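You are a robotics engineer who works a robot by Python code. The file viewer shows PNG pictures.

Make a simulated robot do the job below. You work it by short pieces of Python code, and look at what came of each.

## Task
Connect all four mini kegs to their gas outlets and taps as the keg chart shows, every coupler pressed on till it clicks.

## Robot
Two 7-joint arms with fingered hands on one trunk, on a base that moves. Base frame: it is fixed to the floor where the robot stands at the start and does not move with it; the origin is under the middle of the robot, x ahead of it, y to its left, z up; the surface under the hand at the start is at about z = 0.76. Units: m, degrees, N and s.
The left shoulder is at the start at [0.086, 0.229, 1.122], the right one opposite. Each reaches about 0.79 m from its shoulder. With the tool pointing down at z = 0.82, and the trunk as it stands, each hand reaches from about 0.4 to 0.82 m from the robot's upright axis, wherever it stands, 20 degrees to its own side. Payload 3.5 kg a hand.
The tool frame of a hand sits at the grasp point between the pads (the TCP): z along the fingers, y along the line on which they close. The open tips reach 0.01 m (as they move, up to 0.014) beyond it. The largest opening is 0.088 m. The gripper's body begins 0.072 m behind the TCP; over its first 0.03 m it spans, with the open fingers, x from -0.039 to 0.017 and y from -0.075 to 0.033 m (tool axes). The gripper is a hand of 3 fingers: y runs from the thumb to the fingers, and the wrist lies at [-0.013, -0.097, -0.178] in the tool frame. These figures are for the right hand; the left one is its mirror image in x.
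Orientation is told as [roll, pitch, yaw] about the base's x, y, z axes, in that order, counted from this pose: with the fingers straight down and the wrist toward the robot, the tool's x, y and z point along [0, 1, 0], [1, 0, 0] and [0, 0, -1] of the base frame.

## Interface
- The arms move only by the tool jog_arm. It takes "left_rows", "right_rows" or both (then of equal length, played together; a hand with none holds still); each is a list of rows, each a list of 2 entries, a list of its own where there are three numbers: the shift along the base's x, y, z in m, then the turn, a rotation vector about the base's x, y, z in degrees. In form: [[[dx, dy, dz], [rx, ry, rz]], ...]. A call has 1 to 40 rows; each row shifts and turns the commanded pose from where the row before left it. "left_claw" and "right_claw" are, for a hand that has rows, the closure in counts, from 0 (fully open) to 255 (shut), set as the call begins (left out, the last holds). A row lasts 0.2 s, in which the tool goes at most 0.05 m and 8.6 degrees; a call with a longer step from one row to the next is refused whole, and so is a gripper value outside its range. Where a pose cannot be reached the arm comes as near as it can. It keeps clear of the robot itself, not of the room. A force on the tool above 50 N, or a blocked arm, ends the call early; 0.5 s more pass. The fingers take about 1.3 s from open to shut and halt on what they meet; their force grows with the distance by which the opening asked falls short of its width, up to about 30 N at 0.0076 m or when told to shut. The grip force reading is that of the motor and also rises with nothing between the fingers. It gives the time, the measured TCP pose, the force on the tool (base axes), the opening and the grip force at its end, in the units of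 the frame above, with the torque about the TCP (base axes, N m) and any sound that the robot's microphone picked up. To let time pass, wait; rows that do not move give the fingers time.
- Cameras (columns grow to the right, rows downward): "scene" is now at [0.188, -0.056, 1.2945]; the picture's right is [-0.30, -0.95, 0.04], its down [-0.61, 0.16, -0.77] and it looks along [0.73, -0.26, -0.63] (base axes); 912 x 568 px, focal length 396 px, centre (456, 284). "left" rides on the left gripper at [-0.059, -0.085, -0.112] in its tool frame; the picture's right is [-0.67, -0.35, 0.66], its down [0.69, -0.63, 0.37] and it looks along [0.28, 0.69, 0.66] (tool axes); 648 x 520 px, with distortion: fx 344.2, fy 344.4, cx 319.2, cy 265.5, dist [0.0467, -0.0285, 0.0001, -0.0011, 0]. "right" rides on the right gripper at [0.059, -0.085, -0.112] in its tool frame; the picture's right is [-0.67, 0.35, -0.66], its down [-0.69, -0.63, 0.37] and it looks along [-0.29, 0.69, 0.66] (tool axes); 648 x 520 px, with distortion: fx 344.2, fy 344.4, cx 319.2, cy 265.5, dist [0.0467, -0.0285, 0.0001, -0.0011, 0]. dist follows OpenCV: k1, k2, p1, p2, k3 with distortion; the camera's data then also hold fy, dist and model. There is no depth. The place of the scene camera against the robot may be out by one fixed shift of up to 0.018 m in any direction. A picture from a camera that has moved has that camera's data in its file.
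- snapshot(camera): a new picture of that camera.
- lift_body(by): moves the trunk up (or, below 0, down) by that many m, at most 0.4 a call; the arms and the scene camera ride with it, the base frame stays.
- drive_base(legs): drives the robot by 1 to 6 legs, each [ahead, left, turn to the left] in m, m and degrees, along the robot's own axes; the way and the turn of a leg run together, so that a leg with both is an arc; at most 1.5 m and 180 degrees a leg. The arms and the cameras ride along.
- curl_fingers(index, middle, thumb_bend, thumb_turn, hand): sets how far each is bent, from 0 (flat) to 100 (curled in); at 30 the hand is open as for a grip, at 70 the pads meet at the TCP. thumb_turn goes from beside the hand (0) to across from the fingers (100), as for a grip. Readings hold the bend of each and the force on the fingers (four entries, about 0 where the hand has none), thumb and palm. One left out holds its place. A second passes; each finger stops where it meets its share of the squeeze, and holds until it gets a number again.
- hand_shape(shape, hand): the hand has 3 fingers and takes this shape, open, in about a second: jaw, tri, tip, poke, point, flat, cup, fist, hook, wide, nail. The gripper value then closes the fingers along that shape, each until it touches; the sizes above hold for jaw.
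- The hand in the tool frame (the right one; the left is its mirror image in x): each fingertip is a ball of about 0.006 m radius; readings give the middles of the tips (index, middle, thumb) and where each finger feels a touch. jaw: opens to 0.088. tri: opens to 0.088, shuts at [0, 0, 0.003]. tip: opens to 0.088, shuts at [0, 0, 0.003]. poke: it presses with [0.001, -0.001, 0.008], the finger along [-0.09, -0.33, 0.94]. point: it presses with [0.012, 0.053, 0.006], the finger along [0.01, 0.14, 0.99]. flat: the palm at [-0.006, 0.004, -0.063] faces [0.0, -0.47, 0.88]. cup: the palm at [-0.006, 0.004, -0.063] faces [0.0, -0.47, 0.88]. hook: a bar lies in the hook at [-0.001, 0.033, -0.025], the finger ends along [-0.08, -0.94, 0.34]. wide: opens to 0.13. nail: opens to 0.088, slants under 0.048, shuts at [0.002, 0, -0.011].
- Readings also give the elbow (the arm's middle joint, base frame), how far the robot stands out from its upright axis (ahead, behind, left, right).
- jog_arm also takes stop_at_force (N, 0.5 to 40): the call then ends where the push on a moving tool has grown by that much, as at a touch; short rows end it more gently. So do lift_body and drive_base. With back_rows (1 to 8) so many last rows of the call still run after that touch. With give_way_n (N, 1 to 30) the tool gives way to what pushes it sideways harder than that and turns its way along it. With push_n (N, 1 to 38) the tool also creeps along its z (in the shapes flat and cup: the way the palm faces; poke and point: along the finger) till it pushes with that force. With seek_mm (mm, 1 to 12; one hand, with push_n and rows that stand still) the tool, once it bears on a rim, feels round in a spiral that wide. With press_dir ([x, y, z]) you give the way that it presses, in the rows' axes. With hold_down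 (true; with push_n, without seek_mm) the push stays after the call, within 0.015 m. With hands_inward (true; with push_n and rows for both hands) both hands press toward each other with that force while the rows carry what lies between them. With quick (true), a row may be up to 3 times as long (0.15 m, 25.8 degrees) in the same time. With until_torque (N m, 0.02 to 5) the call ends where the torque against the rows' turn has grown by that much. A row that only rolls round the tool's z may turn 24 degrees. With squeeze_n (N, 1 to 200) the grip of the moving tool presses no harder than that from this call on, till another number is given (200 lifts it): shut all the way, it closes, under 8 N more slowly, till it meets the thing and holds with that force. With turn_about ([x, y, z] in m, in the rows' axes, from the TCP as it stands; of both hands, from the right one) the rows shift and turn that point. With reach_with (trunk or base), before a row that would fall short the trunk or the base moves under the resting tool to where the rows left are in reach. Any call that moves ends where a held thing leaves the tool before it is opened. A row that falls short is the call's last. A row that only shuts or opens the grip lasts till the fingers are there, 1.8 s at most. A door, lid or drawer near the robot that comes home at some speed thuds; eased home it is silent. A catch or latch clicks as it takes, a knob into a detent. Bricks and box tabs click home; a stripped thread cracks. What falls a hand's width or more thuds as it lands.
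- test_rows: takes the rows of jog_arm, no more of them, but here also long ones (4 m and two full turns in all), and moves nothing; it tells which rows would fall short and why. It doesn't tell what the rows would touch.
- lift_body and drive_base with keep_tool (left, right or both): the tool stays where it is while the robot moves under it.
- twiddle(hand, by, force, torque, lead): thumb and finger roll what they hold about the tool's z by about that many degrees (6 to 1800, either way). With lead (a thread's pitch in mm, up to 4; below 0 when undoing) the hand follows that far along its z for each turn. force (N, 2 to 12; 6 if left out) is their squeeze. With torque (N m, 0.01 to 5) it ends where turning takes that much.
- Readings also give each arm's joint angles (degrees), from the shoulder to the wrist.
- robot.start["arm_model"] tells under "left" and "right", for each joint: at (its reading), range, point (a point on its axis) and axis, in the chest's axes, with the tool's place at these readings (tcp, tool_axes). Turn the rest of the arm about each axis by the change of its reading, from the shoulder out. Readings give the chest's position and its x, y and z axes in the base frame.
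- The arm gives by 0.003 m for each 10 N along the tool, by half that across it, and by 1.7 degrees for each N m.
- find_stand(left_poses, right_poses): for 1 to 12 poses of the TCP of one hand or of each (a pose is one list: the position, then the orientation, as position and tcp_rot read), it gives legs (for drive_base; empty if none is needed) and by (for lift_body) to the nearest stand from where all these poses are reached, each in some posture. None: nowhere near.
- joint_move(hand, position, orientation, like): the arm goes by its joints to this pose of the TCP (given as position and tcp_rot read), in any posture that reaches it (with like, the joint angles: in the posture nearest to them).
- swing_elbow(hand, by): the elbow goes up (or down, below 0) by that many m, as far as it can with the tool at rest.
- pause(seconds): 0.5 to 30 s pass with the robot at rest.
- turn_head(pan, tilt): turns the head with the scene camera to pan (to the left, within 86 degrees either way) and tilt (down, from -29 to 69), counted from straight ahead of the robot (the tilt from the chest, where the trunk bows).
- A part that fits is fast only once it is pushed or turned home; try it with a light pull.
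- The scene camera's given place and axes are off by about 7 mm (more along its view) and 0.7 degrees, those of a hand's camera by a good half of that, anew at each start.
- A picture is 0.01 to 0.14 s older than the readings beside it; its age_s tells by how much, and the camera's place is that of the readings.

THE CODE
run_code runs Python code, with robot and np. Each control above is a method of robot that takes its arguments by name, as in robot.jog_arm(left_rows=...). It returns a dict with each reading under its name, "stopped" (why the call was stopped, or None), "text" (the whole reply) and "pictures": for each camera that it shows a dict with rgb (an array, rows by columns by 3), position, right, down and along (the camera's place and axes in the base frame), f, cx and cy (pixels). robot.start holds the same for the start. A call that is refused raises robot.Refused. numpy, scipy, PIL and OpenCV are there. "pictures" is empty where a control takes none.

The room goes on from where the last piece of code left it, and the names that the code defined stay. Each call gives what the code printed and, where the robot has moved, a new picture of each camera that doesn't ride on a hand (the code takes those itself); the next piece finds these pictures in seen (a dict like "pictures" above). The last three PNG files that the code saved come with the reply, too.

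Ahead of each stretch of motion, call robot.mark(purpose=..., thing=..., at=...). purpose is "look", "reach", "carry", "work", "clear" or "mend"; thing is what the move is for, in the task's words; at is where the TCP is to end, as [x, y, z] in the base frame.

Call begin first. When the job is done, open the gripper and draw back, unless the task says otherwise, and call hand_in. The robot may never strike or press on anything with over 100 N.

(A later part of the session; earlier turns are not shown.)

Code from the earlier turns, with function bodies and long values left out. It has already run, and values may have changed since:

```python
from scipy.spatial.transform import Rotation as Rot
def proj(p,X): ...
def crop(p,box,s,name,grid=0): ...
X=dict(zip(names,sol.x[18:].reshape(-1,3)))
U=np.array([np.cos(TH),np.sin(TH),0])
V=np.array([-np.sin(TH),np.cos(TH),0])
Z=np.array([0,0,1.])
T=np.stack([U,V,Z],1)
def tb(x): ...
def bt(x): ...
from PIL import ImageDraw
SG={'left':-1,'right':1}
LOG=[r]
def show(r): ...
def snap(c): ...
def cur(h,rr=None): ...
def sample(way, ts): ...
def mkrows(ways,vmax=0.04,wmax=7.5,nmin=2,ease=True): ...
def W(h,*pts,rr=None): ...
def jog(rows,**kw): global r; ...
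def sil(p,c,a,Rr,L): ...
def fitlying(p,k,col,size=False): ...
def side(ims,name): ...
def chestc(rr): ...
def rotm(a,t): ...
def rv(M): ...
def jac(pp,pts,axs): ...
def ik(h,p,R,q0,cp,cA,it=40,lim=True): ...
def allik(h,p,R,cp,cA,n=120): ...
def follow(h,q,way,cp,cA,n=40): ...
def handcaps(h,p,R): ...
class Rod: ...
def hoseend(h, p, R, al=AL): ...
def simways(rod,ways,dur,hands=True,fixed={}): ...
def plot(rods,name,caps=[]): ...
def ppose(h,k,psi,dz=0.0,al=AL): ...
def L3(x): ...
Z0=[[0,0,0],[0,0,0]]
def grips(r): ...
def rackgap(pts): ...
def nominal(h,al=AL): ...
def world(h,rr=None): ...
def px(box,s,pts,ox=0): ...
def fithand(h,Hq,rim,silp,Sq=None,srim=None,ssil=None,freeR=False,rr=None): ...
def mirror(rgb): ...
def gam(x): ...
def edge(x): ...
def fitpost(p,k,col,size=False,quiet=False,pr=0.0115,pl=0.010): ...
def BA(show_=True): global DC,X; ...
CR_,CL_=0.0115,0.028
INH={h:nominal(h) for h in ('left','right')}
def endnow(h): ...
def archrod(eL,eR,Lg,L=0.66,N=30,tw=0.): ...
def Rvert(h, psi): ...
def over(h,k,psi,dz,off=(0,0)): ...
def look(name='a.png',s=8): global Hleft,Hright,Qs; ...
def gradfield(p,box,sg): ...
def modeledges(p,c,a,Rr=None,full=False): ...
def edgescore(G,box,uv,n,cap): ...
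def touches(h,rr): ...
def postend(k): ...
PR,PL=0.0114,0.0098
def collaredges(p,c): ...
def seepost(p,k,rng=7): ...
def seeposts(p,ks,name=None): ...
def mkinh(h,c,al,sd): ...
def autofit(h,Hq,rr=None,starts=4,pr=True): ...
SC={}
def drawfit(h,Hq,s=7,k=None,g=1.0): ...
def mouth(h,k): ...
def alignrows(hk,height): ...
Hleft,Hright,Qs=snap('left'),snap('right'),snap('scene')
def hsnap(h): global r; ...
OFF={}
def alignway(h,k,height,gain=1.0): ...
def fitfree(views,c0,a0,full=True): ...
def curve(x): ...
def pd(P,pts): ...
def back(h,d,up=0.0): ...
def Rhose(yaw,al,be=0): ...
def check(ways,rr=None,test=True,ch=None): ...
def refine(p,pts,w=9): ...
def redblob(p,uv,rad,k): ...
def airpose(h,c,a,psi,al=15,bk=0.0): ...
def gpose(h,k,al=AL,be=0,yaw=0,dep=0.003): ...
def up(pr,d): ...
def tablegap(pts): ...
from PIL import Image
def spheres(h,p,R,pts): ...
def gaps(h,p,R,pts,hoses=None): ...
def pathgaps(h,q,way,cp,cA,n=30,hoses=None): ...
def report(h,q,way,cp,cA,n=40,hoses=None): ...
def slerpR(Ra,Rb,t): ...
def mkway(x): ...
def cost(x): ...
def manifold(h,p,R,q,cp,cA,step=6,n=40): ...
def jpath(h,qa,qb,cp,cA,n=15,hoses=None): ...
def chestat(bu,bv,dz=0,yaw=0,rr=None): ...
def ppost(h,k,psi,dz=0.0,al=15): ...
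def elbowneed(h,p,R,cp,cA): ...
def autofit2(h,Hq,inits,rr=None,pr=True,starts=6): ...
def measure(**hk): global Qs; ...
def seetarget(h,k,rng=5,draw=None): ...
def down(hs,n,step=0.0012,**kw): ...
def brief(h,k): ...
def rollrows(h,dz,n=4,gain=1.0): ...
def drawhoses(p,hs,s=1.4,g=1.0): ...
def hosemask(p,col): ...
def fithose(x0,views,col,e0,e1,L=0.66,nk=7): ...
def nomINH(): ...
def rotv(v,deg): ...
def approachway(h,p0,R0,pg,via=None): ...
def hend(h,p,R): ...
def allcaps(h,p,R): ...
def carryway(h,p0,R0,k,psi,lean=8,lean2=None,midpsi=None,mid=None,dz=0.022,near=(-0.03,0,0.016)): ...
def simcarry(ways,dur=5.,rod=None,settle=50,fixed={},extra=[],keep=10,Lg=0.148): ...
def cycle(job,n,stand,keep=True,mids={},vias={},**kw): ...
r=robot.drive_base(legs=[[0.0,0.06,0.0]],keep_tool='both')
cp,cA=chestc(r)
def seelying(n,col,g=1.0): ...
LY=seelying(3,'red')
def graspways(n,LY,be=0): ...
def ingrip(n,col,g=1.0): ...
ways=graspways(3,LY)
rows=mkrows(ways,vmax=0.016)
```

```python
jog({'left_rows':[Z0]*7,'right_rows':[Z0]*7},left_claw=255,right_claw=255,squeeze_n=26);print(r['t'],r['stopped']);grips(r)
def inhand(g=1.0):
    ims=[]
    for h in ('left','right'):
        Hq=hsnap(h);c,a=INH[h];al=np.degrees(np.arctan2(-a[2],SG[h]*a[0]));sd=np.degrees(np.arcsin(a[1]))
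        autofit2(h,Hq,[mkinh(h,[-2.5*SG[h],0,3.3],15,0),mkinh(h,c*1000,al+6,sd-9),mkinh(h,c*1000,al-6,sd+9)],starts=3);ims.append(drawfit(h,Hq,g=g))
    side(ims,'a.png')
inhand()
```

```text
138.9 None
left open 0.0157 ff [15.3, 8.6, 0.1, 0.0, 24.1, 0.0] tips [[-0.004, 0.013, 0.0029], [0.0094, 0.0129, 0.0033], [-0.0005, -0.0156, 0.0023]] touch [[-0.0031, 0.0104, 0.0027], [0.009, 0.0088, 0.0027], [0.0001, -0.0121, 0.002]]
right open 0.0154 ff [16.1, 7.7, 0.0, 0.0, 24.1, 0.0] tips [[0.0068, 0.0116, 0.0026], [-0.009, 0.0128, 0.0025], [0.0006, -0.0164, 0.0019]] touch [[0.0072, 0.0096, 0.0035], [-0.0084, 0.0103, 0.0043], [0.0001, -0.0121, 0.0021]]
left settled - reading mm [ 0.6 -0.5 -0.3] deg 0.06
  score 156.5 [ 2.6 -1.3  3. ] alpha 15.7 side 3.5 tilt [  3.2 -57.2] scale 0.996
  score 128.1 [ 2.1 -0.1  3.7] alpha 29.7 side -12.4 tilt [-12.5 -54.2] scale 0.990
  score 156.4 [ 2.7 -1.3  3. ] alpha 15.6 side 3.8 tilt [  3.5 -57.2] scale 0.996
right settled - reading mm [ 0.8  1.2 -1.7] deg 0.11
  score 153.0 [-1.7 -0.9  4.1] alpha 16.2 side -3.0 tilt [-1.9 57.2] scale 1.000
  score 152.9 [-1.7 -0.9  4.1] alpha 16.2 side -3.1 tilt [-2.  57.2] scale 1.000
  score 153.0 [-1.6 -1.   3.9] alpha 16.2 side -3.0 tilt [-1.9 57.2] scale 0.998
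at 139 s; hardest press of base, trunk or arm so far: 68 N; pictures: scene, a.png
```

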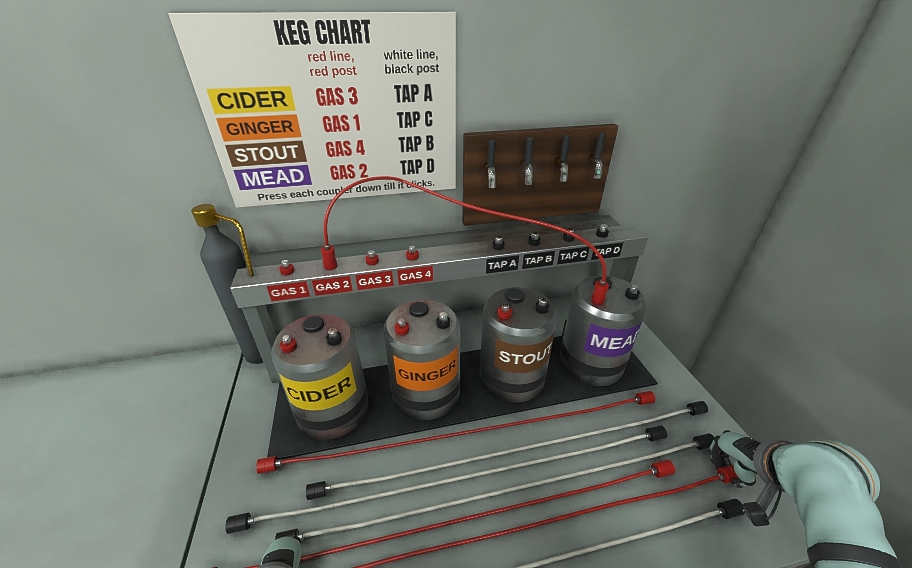

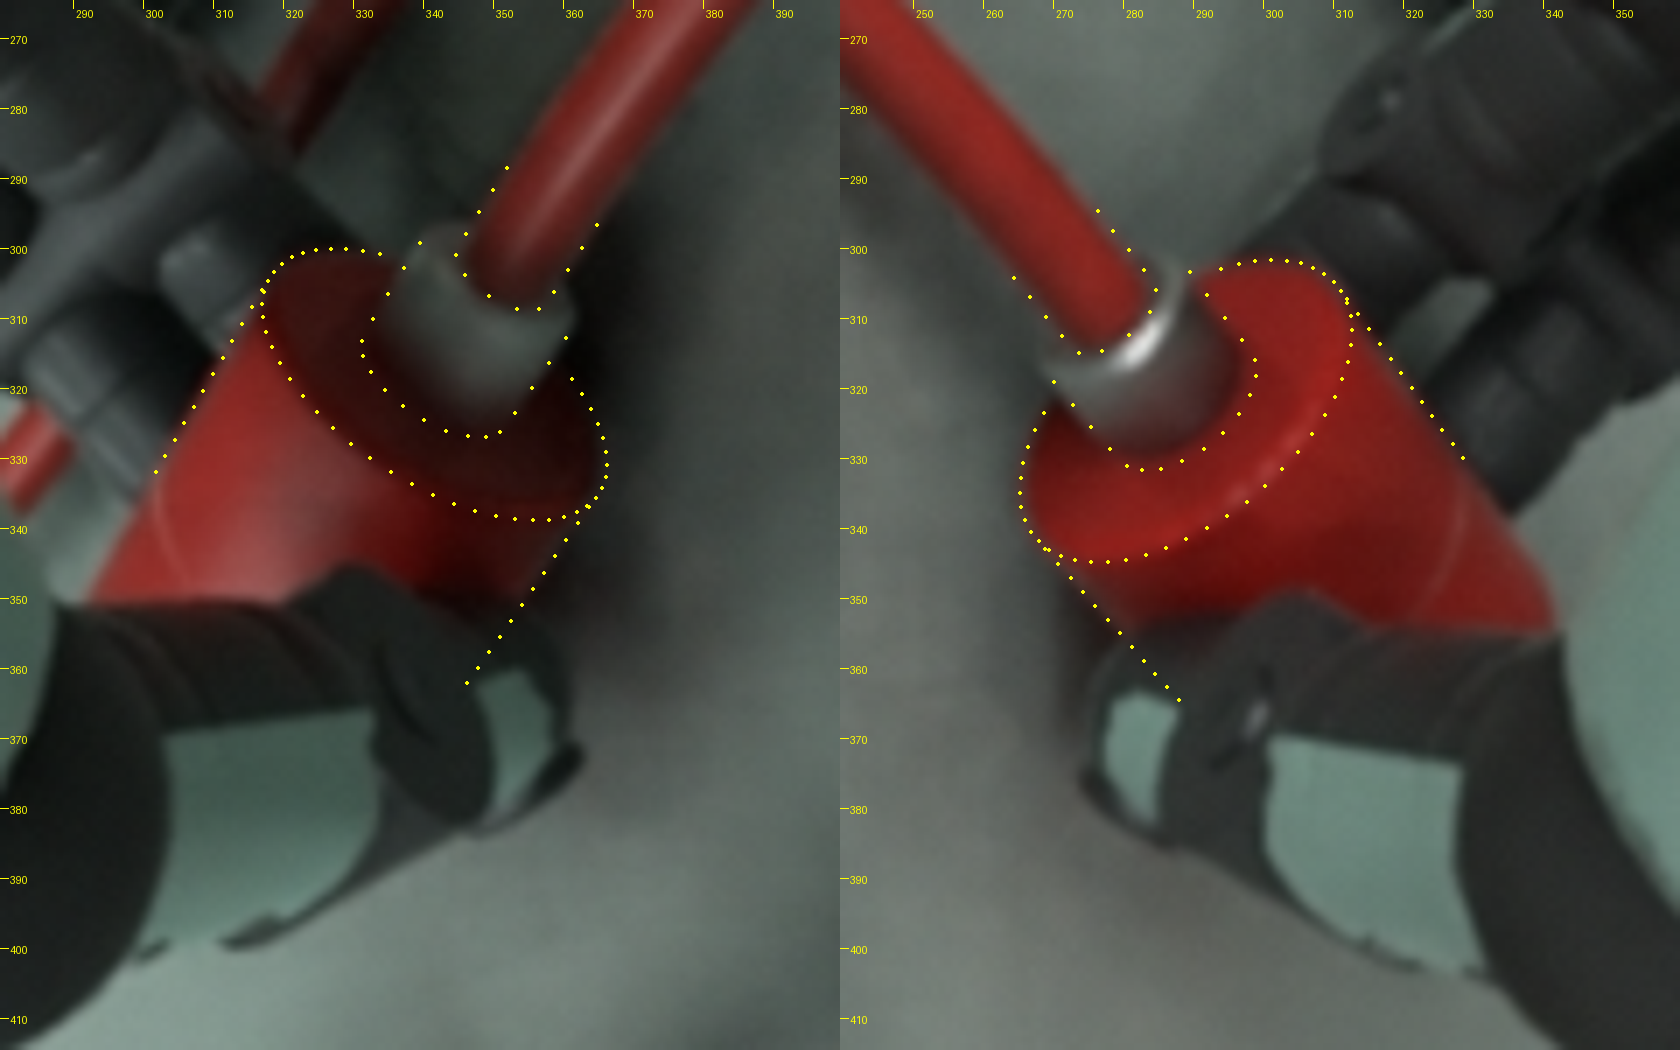

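```python
def carryway(h,p0,R0,k,psi,lean=3,lean2=None,midpsi=None,mid=None,dz=0.022,near=(-0.03,0,0.016),fu=0.35,fv=0.45):
    pe,Re=over(h,k,psi,dz);e=tb(pe);s=tb(p0);sg=-SG[h]
    m=np.array(mid) if mid is not None else np.array([e[0]-0.17,e[1]+sg*0.07,max(e[2]+0.015,1.04)])
    Rm=rotv(V,lean)@Rvert(h,midpsi or psi+8)
    p1=bt([s[0]+0.008,s[1]-sg*0.012,s[2]+0.06]);p2=bt([s[0]+fu*(m[0]-s[0]),s[1]+fv*(m[1]-s[1]),s[2]+0.72*(m[2]-s[2])])
    return [(0,p0,R0),(0.14,p1,slerpR(R0,Rm,0.05)),(0.42,p2,slerpR(R0,Rm,0.6)),(0.7,bt(m),Rm),(0.9,pe+T@np.array(near),rotv(V,lean if lean2 is None else lean2)@Rvert(h,psi+2)),(1,pe,Re)]
INH['left']=mkinh('left',[2.6,-0.8,3.1],15.7,1);INH['right']=mkinh('right',[-1.8,-0.6,4.0],16.2,0)
cp,cA=chestc(r)
cw={'left':carryway('left',*cur('left'),'CR',45,3,8,mid=(0.68,0.36,1.05),fu=0.55),'right':carryway('right',*cur('right'),'G3',45,3,8,mid=(0.74,0.02,1.08),fu=0.45)}
for h in cw: report(h,np.array(r[h+'_joint angles']),cw[h],cp,cA)
def minsep(ways,n=40):
    S_={h:sample(w,np.linspace(0,1,n)) for h,w in ways.items()};o=[]
    for i in range(n):
        C={h:allcaps(h,S_[h][0][i],S_[h][1][i].as_matrix()) for h in S_};P={h:(np.array([a+(b-a)*t for a,b,_ in C[h] for t in (0,.5,1)]),np.array([rr for _,_,rr in C[h] for t in (0,.5,1)])) for h in C}
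        o.append((np.linalg.norm(P['left'][0][:,None]-P['right'][0][None],axis=2)-P['left'][1][:,None]-P['right'][1][None]).min())
    d=np.linalg.norm(S_['left'][0]-S_['right'][0],axis=1);print('hand-hand gap %.3f'%min(o),'TCP span start %.3f max %.3f'%(d[0],d.max()))
minsep(cw)
rod,tr,caps=simcarry(cw);print('mid',[tuple(np.round(x[15][[0,2]],2).tolist()) for x in tr[3:]],'final',np.round(rod.x[15],2))
rows=mkrows(cw,vmax=0.035,wmax=6.5);print(len(rows['left_rows']),robot.test_rows(**rows)['text'].split('\n')[0])
```

```text
left end q [ 39.  32. -35.  96.   1. -52. 153.] err 0.000 limit margin [ 89.  55.  71.   9. 115.  44.  19.] {'table': '0.122@0.00', 'handtable': '-0.001@0.00', 'rack': '1.000@0.00', 'keg': '0.029@1.00', 'mani': '0.087@1.00', 'hose': '0.145@1.00'}
right end q [ 67.  -6.  13.  45. -14. -30. 103.] err 0.000 limit margin [ 68.  12. 108.  20.  86.  56.  69.] {'table': '0.076@0.62', 'handtable': '0.001@0.00', 'rack': '0.109@0.18', 'keg': '0.075@1.00', 'mani': '0.031@1.00', 'hose': '0.049@0.97'}
hand-hand gap 0.149 TCP span start 0.695 max 0.695
mid [(0.67, 0.86), (0.75, 0.93), (0.89, 1.11), (0.84, 1.3), (0.95, 1.26), (1.02, 1.16)] final [1.02 0.36 1.18]
Traceback (most recent call last):
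  File "code122", line 19, in <module>
    rows=mkrows(cw,vmax=0.035,wmax=6.5);print(len(rows['left_rows']),robot.test_rows(**rows)['text'].split('\n')[0])
                                                                     ~~~~~~~~~~~~~~~^^^^^^^^
Refused: the rows must be a list of 1 to 40 entries
at 139 s; hardest press of base, trunk or arm so far: 68 N; pictures: none, as the robot has not moved
```

```python
from scipy.ndimage import gaussian_filter1d
def mkrows2(ways,vmax=0.035,wmax=7.0,r0=2.0,r1=3.0):
    s=np.linspace(0,1,401);c=np.zeros(400)
    for h,w in ways.items():
        P,Rs=sample(w,s);c=np.maximum(c,np.maximum(np.linalg.norm(np.diff(P,axis=0),axis=1)/vmax,np.degrees((Rs[1:]*Rs[:-1].inv()).magnitude())/wmax))
    c=np.maximum(c,gaussian_filter1d(c,12,mode='nearest'));cum=np.r_[0,np.cumsum(c)];n=int(np.ceil(cum[-1]+(r0+r1)/2))
    while True:
        t=np.arange(n)+.5;v=np.minimum(1,np.minimum(t/r0,(n-t)/r1));x=np.r_[0,np.cumsum(v)];ss=np.interp(x/x[-1]*cum[-1],cum,s);out={};ok=True
        for h,w in ways.items():
            P,Rs=sample(w,ss);dp=np.diff(P,axis=0);dr=np.degrees((Rs[1:]*Rs[:-1].inv()).as_rotvec())
            ok&=np.linalg.norm(dp,axis=1).max()<min(0.049,vmax*1.15) and np.linalg.norm(dr,axis=1).max()<min(8.5,wmax*1.15);out[h+'_rows']=[[L3(a),L3(b)] for a,b in zip(dp,dr)]
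        if ok: return out
        n+=1
rows=mkrows2(cw);tx=robot.test_rows(**rows)['text'].split('\n')[0];print(len(rows['left_rows']),tx)
if tx.startswith('every row'):
    robot.mark(purpose='carry',thing='red gas line to CIDER red post and GAS 3',at=L3(cw['right'][-1][1]))
    jog(rows);show(r);grips(r)
    measure(left='CR',right='G3')
```

```text
28 every row is in reach
t 144.9 stopped None
left uvz [0.7996 0.2975 1.0059] rot [-74.4, -0.9, 27.0] F [ 0.1  0.3 -0.9] open 0.0151 grip 25.7 elbow [0.369 0.546 0.986] q [37.4, 29.5, -31.1, 96.5, 1.6, -51.8, 147.6]
right uvz [0.9353 0.1467 1.0586] rot [73.6, 0.3, -62.8] F [-0.   0.1 -0.1] open 0.0151 grip 26.4 elbow [ 0.463 -0.012  1.072] q [66.4, 6.3, -17.0, 48.2, -4.1, -36.9, 128.9]
   left joints allow a turn about the tool's z of: [40.0, -90.0]
   right joints allow a turn about the tool's z of: [40.0, -10.0]
   trunk travel left (down, up): [-0.274, 0.181]
   robot x, y, heading: [0.1884, 0.1407, -17.8]
   stands out: [0.819, 0.256, 0.414, 0.323]
   chest position: [0.2021, 0.1201, 1.2001]
   hardest press of base, trunk or arm so far: 68 N
   stops so far: 3
left open 0.0151 ff [15.8, 7.7, 0.0, 0.1, 23.6, 0.0] tips [[-0.004, 0.013, 0.0029], [0.0096, 0.0136, 0.0034], [0.0002, -0.0164, 0.0016]] touch [[-0.0042, 0.0103, 0.0028], [0.009, 0.0097, 0.003], [0.0007, -0.0123, 0.0017]]
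right open 0.0151 ff [16.9, 6.2, 0.0, 0.0, 23.2, 0.0] tips [[0.0037, 0.0132, 0.0035], [-0.0087, 0.0114, 0.0016], [0.0006, -0.0164, 0.0019]] touch [[0.0044, 0.0102, 0.0026], [-0.0093, 0.0097, 0.0034], [-0.0004, -0.0123, 0.0021]]
left settled - reading mm [ 0.7  0.6 -0.1] deg 0.19
  score 152.0 [ 3.2 -1.1  3.3] alpha 17.8 side 2.1 tilt [-0.8  2.6] scale 0.998
  score 151.9 [ 3.2 -1.1  3.3] alpha 17.9 side 2.2 tilt [-0.7  2.7] scale 0.998
  score 152.0 [ 3.2 -1.1  3.3] alpha 17.9 side 2.1 tilt [-0.8  2.6] scale 0.998
left CR mouth - collar top, mm [ 0.4 -0.9 21.4]
right settled - reading mm [1.  1.9 1.9] deg 0.11
  score 157.9 [-2.1 -1.   4.9] alpha 19.3 side 0.2 tilt [-1.6 -2.4] scale 0.998
  score 157.9 [-2.1 -1.   4.9] alpha 19.4 side 0.2 tilt [-1.7 -2.4] scale 0.998
  score 158.0 [-2.1 -1.1  4.8] alpha 19.3 side 0.3 tilt [-1.5 -2.5] scale 0.996
right G3 mouth - collar top, mm [-2.3  1.4 22.3]
at 145 s; hardest press of base, trunk or arm so far: 68 N; pictures: scene, a.png, b.png
```

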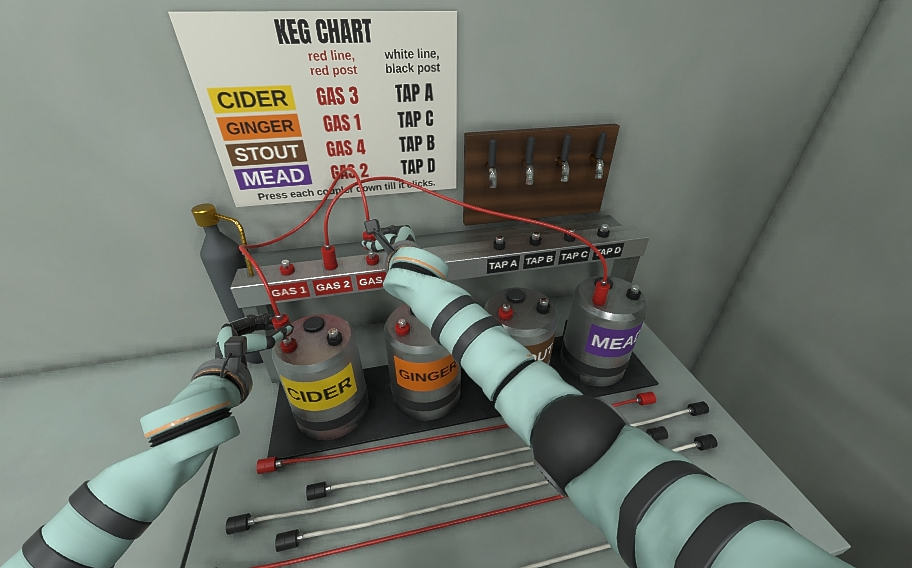

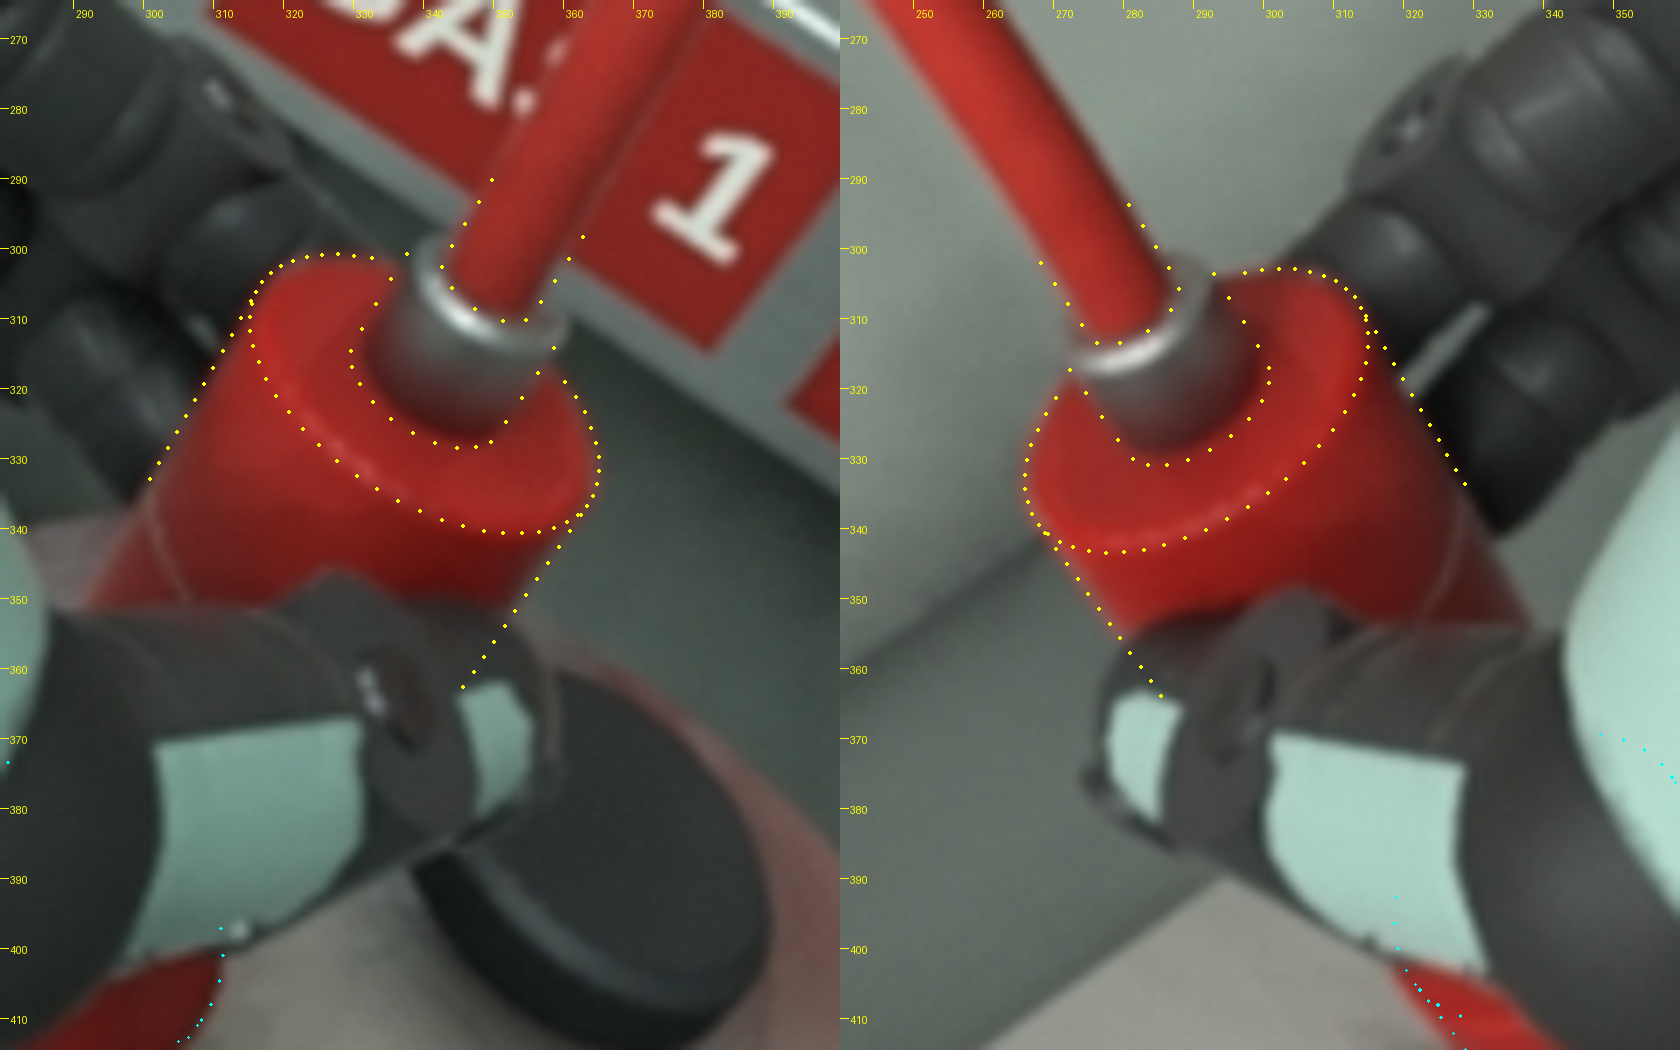

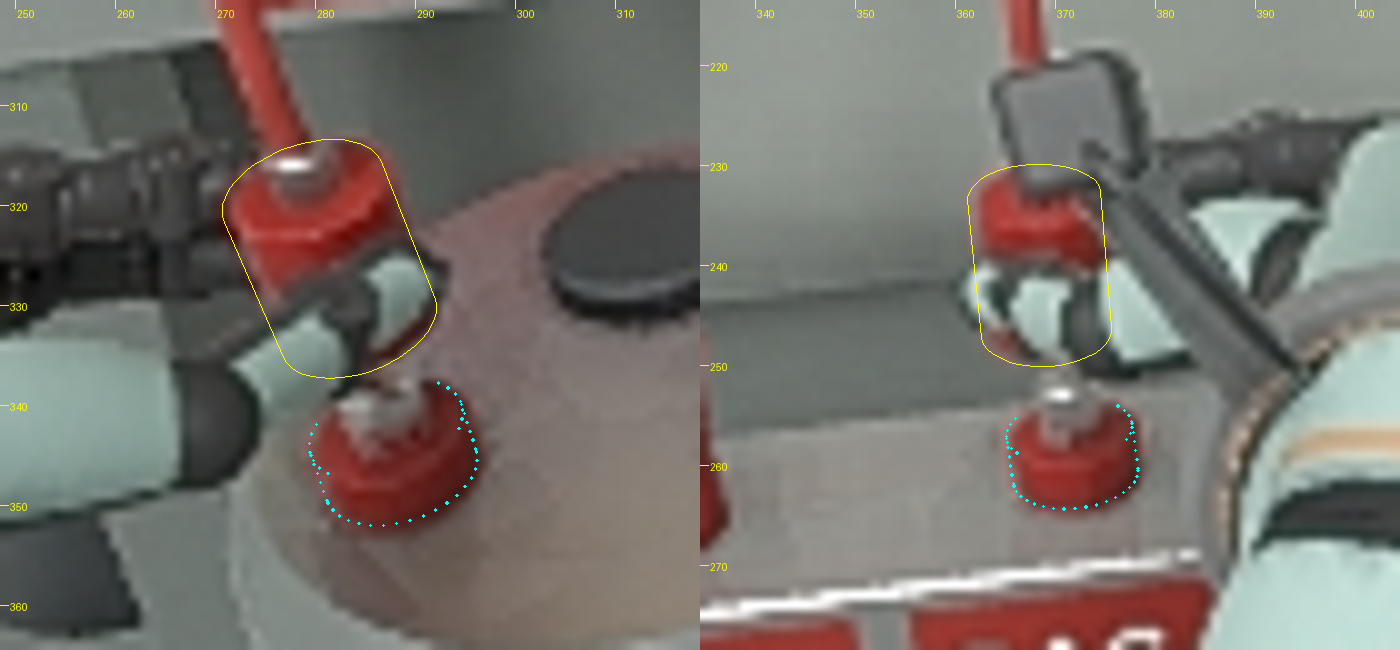

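```python
def alignway(h,k,height,gain=1.0,pre=2.0):
    p,R=cur(h);c,a=world(h);y=R[:,1]*[1,1,0];y/=np.linalg.norm(y);tg=Z-np.radians(pre)*y;tg/=np.linalg.norm(tg);w=np.cross(a,tg);R2=Rot.from_rotvec(w*gain).as_matrix()@R;o=OFF.get(k,np.zeros(2))
    m=INH[h][0]-INH[h][1]*CL_/2;return W(h,(1,X[k+'c']+o[0]*U+o[1]*V+(PL/2+height)*Z-R2@m,R2))
def insrows(hk,n=14,h0=0.016,gain=1.0):
    rows={}
    for h,k in hk.items():
        w=alignway(h,k,h0,gain);d=w[1][1]-w[0][1];rt=np.degrees(rv(w[1][2]@w[0][2].T));dxy=d*[1,1,0]
        rows[h+'_rows']=[[L3(dxy*a+Z*d[2]*b),L3(rt*a)] for a,b in ((.4,.2),(.4,.3),(.2,.25),(0,.25))]+[[[0,0,-0.0013],[0,0,0]]]*n
    return rows
for h,k in (('left','CR'),('right','G3')): OFF[k]=seetarget(h,k)
OFF['CR']=OFF['CR']+[-0.0004,0];OFF['G3']=OFF['G3']+[-0.001,0]
robot.mark(purpose='work',thing='red couplers on CIDER red post and GAS 3',at=L3(over('right','G3',45,0)[0]))
jog(insrows(dict(left='CR',right='G3'),n=12),stop_at_force=6);brief('left','CR');brief('right','G3')
measure(left='CR',right='G3')
```

```text
CR seen off by du,dv mm [-0.5 -0.1] px (np.float64(-0.25), np.float64(0.75)) pts 23 score 33
G3 seen off by du,dv mm [0.3 0.8] px (np.float64(-1.5), np.float64(0.5)) pts 20 score 26
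left CR mouth - collar top, mm [-1.6 -0.8  6.4]
   stopped stopped in row 15 (left hand): the force on the tool changed by as much as was asked; the commanded pose now lies on the row's line, as far along as the tool got F [ 1.6  1.7 -1.5] open 0.0149 [] touch [[-0.0036, 0.0107, 0.0029], [0.0093, 0.0099, 0.0037], [0.0, -0.0127, 0.0019]]
right G3 mouth - collar top, mm [ 0.5 -1.2  1.8]
   stopped stopped in row 15 (left hand): the force on the tool changed by as much as was asked; the commanded pose now lies on the row's line, as far along as the tool got F [-3.6 -0.9  2.5] open 0.0152 [] touch [[0.0047, 0.011, 0.0032], [-0.0087, 0.0091, 0.0038], [0.002, -0.012, 0.0021]]
left settled - reading mm [0.  0.7 0.4] deg 0.15
  score 154.7 [ 3.3 -1.   3.4] alpha 19.3 side 2.4 tilt [-2.7 -0.5] scale 0.998
  score 154.7 [ 3.2 -1.1  3.2] alpha 19.3 side 2.4 tilt [-2.7 -0.5] scale 0.996
  score 154.7 [ 3.2 -1.1  3.3] alpha 19.3 side 2.4 tilt [-2.7 -0.5] scale 0.996
left CR mouth - collar top, mm [-1.5 -0.4  6.9]
right settled - reading mm [0.7 1.3 1.9] deg 0.08
  score 151.5 [-0.6 -0.9  4.8] alpha 17.8 side 3.9 tilt [ 2.4 -0.2] scale 0.998
  score 151.5 [-0.6 -0.9  4.8] alpha 17.9 side 3.8 tilt [ 2.3 -0.3] scale 0.998
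  score 149.9 [-0.9 -1.1  4.7] alpha 14.6 side 7.7 tilt [ 7.3 -0.7] scale 0.996
right G3 mouth - collar top, mm [0.7 0.8 5.1]
at 148 s; hardest press of base, trunk or arm so far: 68 N; pictures: scene, a.png, b.png
```

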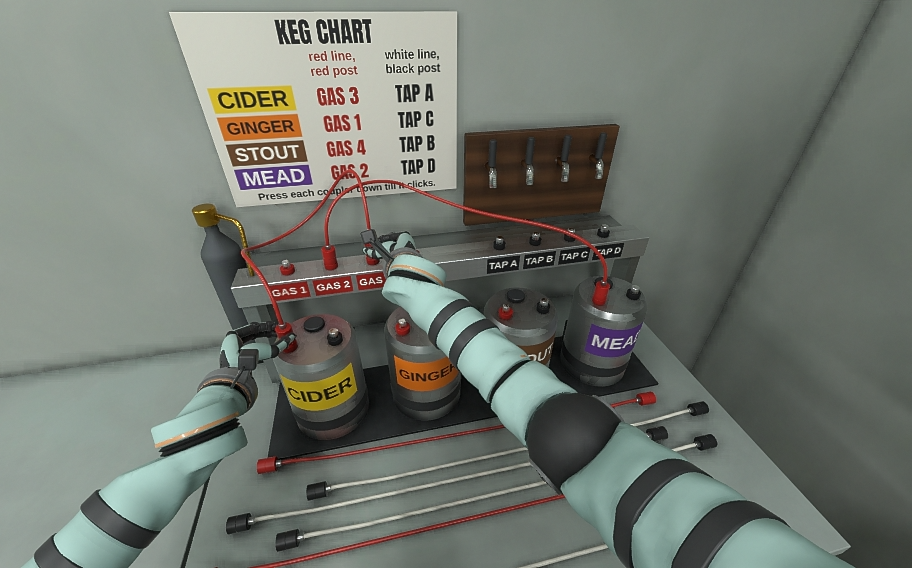

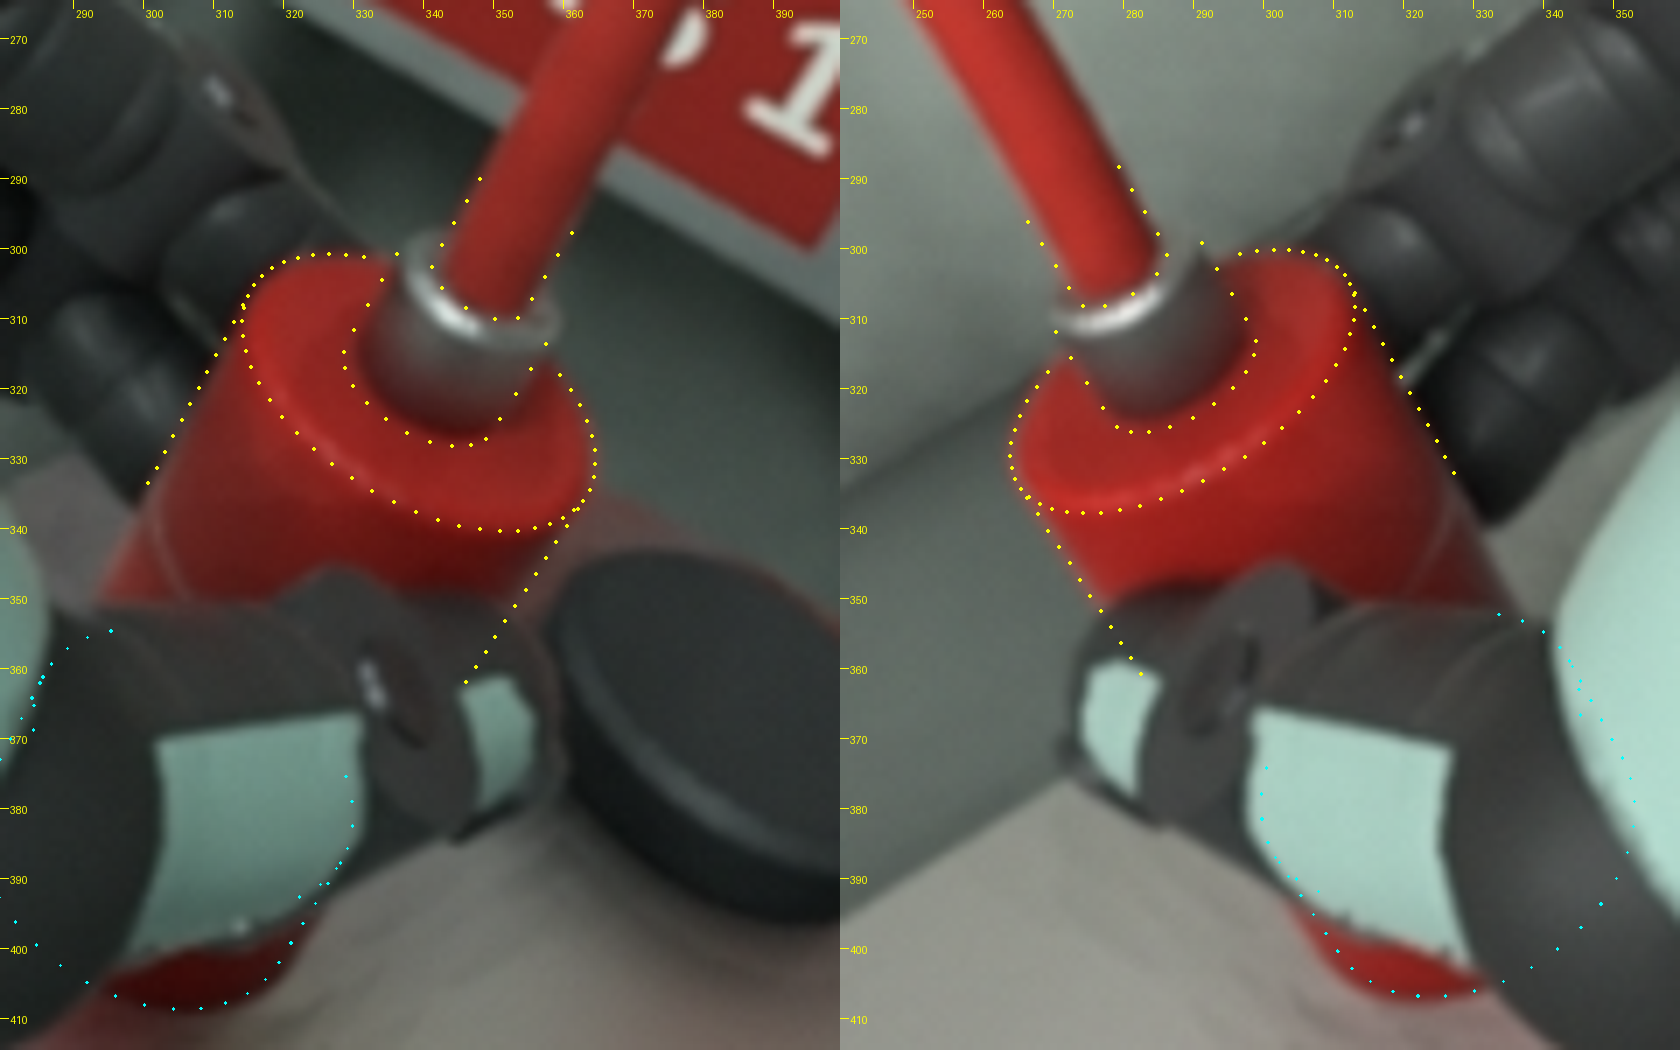

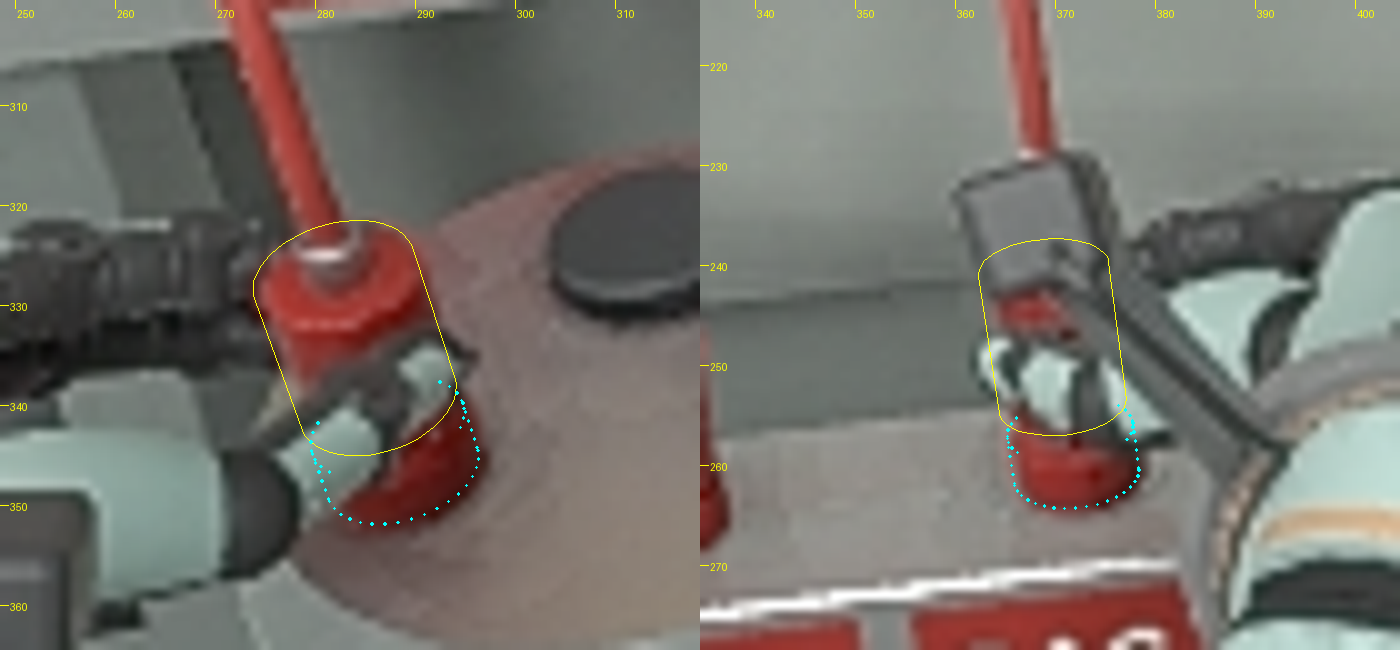

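```python
def press(h,k,lat=(0,0),f=20,n=5):
    d=T@np.array([lat[0],lat[1],0])/2
    jog({h+'_rows':[[L3(d),[0,0,0]]]*2+[Z0]*(n-2)},push_n=f,press_dir=[0,0,-1]);brief(h,k);return 'snap' in r['text'] or 'click' in r['text']
ok1=press('right','G3',(-0.001,-0.0002))
ok2=press('left','CR',(0.0007,0.0006)) if ok1 else None
print(ok1,ok2)
measure(left='CR',right='G3')
```

```text
right G3 mouth - collar top, mm [-0.8  0.  -3. ]
   stopped None F [-1.9 -2.5 10.9] open 0.0151 ['heard: snap'] touch [[0.0046, 0.0106, 0.0025], [-0.0074, 0.0093, 0.0031], [0.0022, -0.0117, 0.0019]]
left CR mouth - collar top, mm [-2.1  1.4 -2.7]
   stopped None F [ 4.8  0.8 10.6] open 0.0148 ['heard: snap'] touch [[-0.0044, 0.0113, 0.0028], [0.0097, 0.0092, 0.003], [-0.0019, -0.0107, 0.0026]]
True True
left settled - reading mm [ 0.8 -1.9 -0.3] deg 0.15
  score 146.2 [ 0.9 -0.2  3.5] alpha 18.5 side 6.0 tilt [0.4 1.8] scale 0.998
  score 125.0 [0.2 1.1 4.5] alpha 33.9 side -9.9 tilt [-21.3   1.4] scale 0.990
  score 146.5 [ 0.8 -0.3  3.4] alpha 18.5 side 6.1 tilt [0.4 1.8] scale 0.994
left CR mouth - collar top, mm [-1.  -1.2 -0.7]
right settled - reading mm [-1.4  0.5  2. ] deg 0.10
  score 152.8 [ 0.2 -1.1  3.9] alpha 18.6 side 2.6 tilt [0.4 0.2] scale 0.996
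  score 152.9 [ 0.2 -1.1  3.9] alpha 18.7 side 2.5 tilt [0.2 0.2] scale 0.996
  score 150.8 [ 0.1 -1.3  3.8] alpha 15.9 side 6.0 tilt [ 4.6 -0.3] scale 0.996
right G3 mouth - collar top, mm [-2.8  0.3 -0. ]
at 151 s; hardest press of base, trunk or arm so far: 68 N; pictures: scene, a.png, b.png
```

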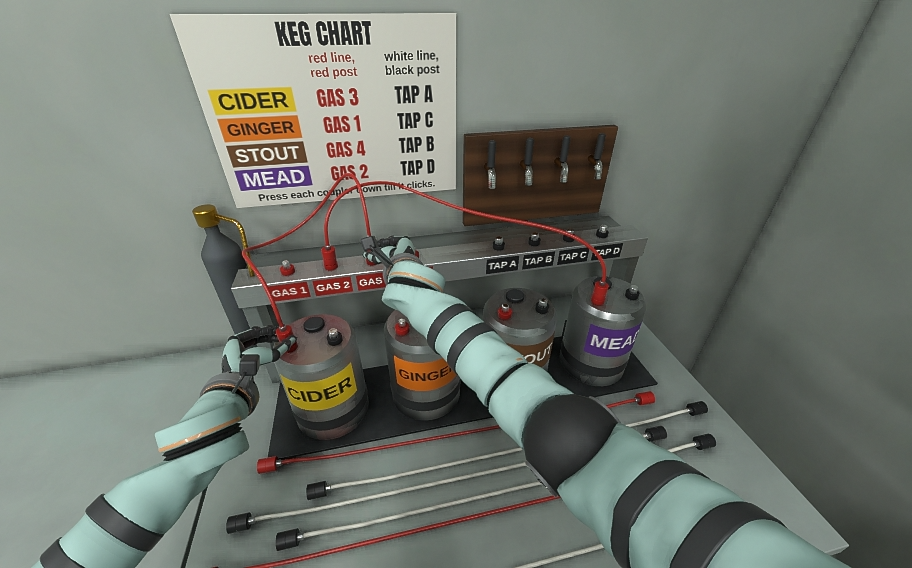

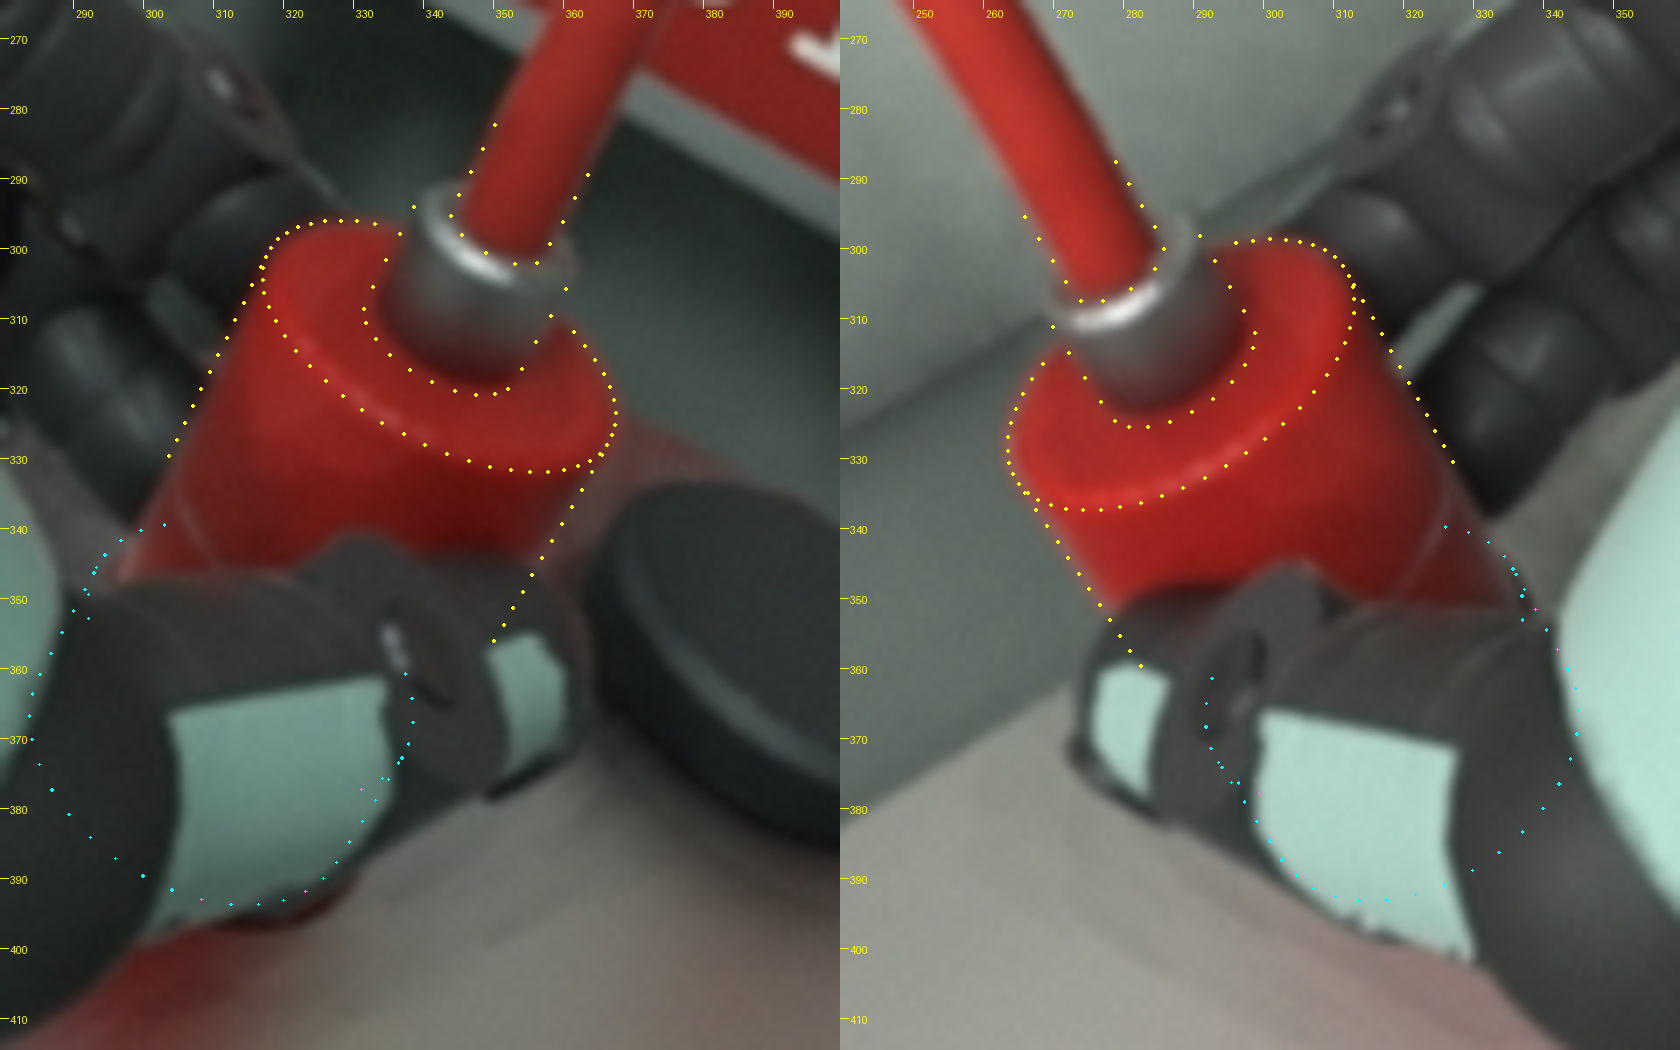

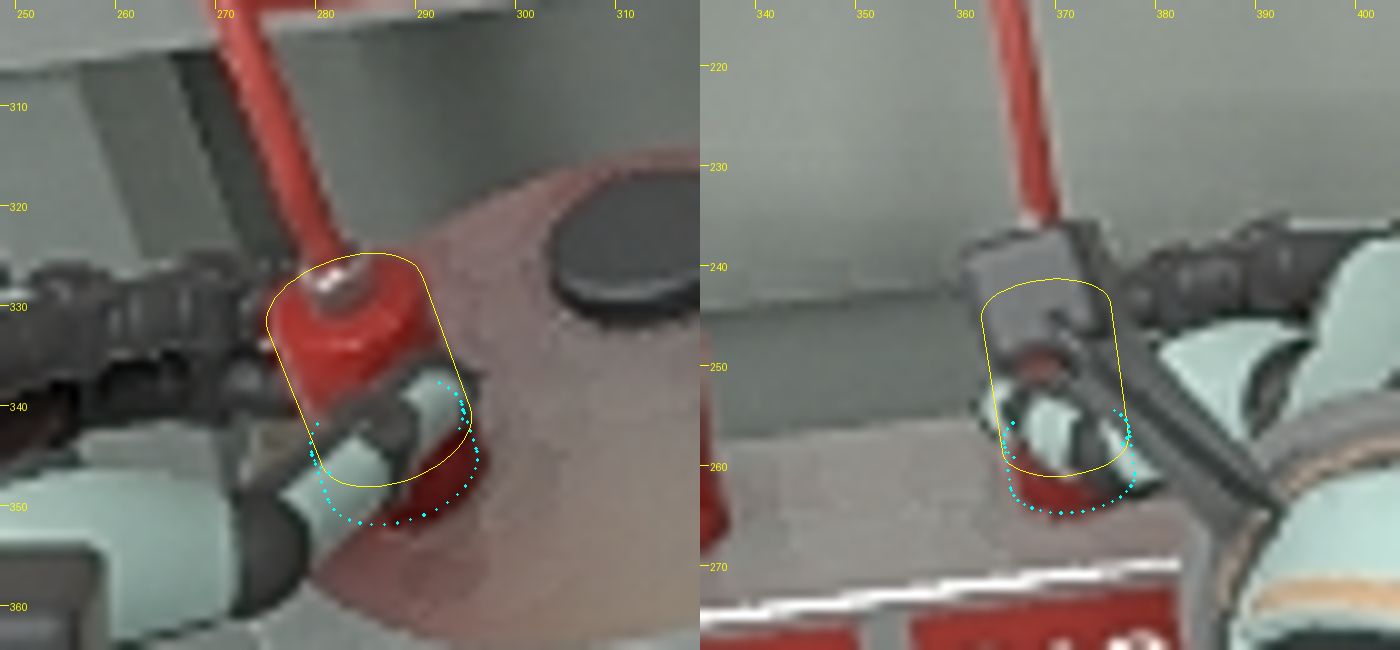

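```python
def pull(hk,want=5.):
    rows={}
    for h in hk:
        d=0.0007*(np.clip(r[h+'_ft_force'][2],6,15)+want);rows[h+'_rows']=[[[0,0,d/4],[0,0,0]]]*4+[Z0]*2
    jog(rows)
    for h,k in hk.items(): brief(h,k);print('   mean force',r[h+'_mean force'])
pull(dict(left='CR',right='G3'))
```

```text
left CR mouth - collar top, mm [-0.7 -0.6  3.5]
   stopped None F [-0.3 -2.4 -5.2] open 0.0147 [] touch [[-0.0047, 0.0084, 0.002], [0.0113, 0.0093, 0.0029], [0.0011, -0.0123, 0.0018]]
   mean force [-0.87, -1.86, -5.56]
right G3 mouth - collar top, mm [-0.9 -1.2  0.4]
   stopped None F [-6.4 -0.   0.1] open 0.0142 [] touch [[0.0041, 0.0098, 0.0032], [-0.0079, 0.009, 0.0036], [0.0002, -0.0128, 0.0037]]
   mean force [-7.04, 2.21, -1.0]
at 153 s; hardest press of base, trunk or arm so far: 68 N; pictures: scene
```

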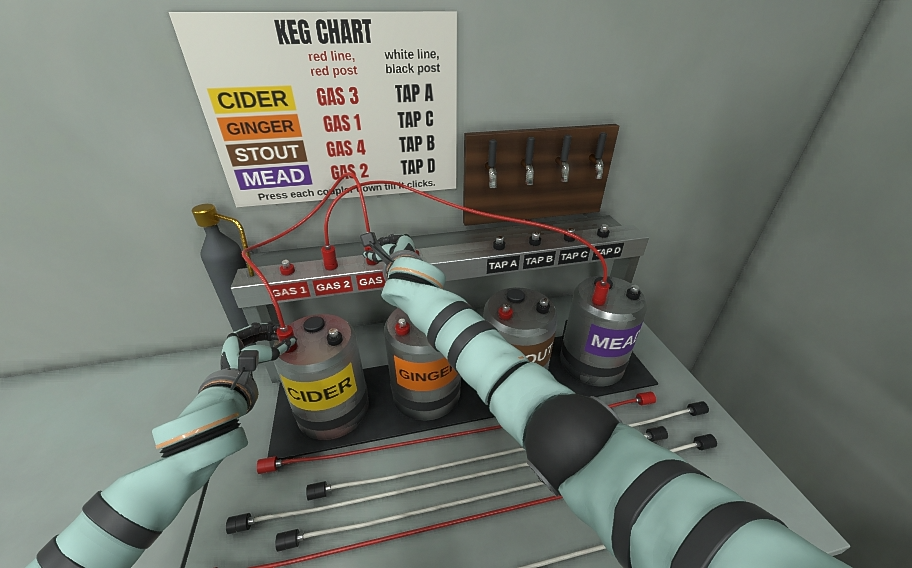

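```python
jog({'right_rows':[[L3(0.002*Z-0.001*U),[0,0,0]]]*2+[Z0]*2});brief('right','G3');print(r['right_mean force'])
Hr=hsnap('right');Hl=hsnap('left');Qs=snap('scene')
rod,tr,caps=simcarry(cw,Lg=0.14);e0=postend('CR');e1=postend('G3')
for i in range(40): rod.step(e0,e1,[])
xc=fithose(rod.x,[Qs,Hr,Hl],'red',e0,e1);print(np.round(xc[::5],3))
drawhoses(Qs,[xc],1.5).save('a.png');side([drawhoses(Hl,[xc],1),drawhoses(Hr,[xc],1)],'b.png')
```

```text
right G3 mouth - collar top, mm [-1.2  0.1  3.1]
   stopped None F [-3.3  0.7 -8.2] open 0.0138 [] touch [[0.005, 0.0083, 0.003], [-0.0092, 0.0102, 0.0039], [-0.0017, -0.0126, 0.0023]]
[-2.66, 1.39, -9.48]
right settled - reading mm [-0.9  0.3  0.9] deg 0.15
left settled - reading mm [0.9 0.5 0.7] deg 0.14
[[0.801 0.296 1.003]
 [0.814 0.299 1.052]
 [0.849 0.317 1.078]
 [0.895 0.343 1.077]
 [0.944 0.354 1.057]
 [0.994 0.337 1.04 ]
 [1.022 0.299 1.042]
 [1.005 0.263 1.067]
 [0.995 0.222 1.112]
 [0.991 0.184 1.154]
 [0.946 0.166 1.157]
 [0.928 0.156 1.117]
 [0.941 0.151 1.057]]
at 154 s; hardest press of base, trunk or arm so far: 68 N; pictures: scene, a.png, b.png
```

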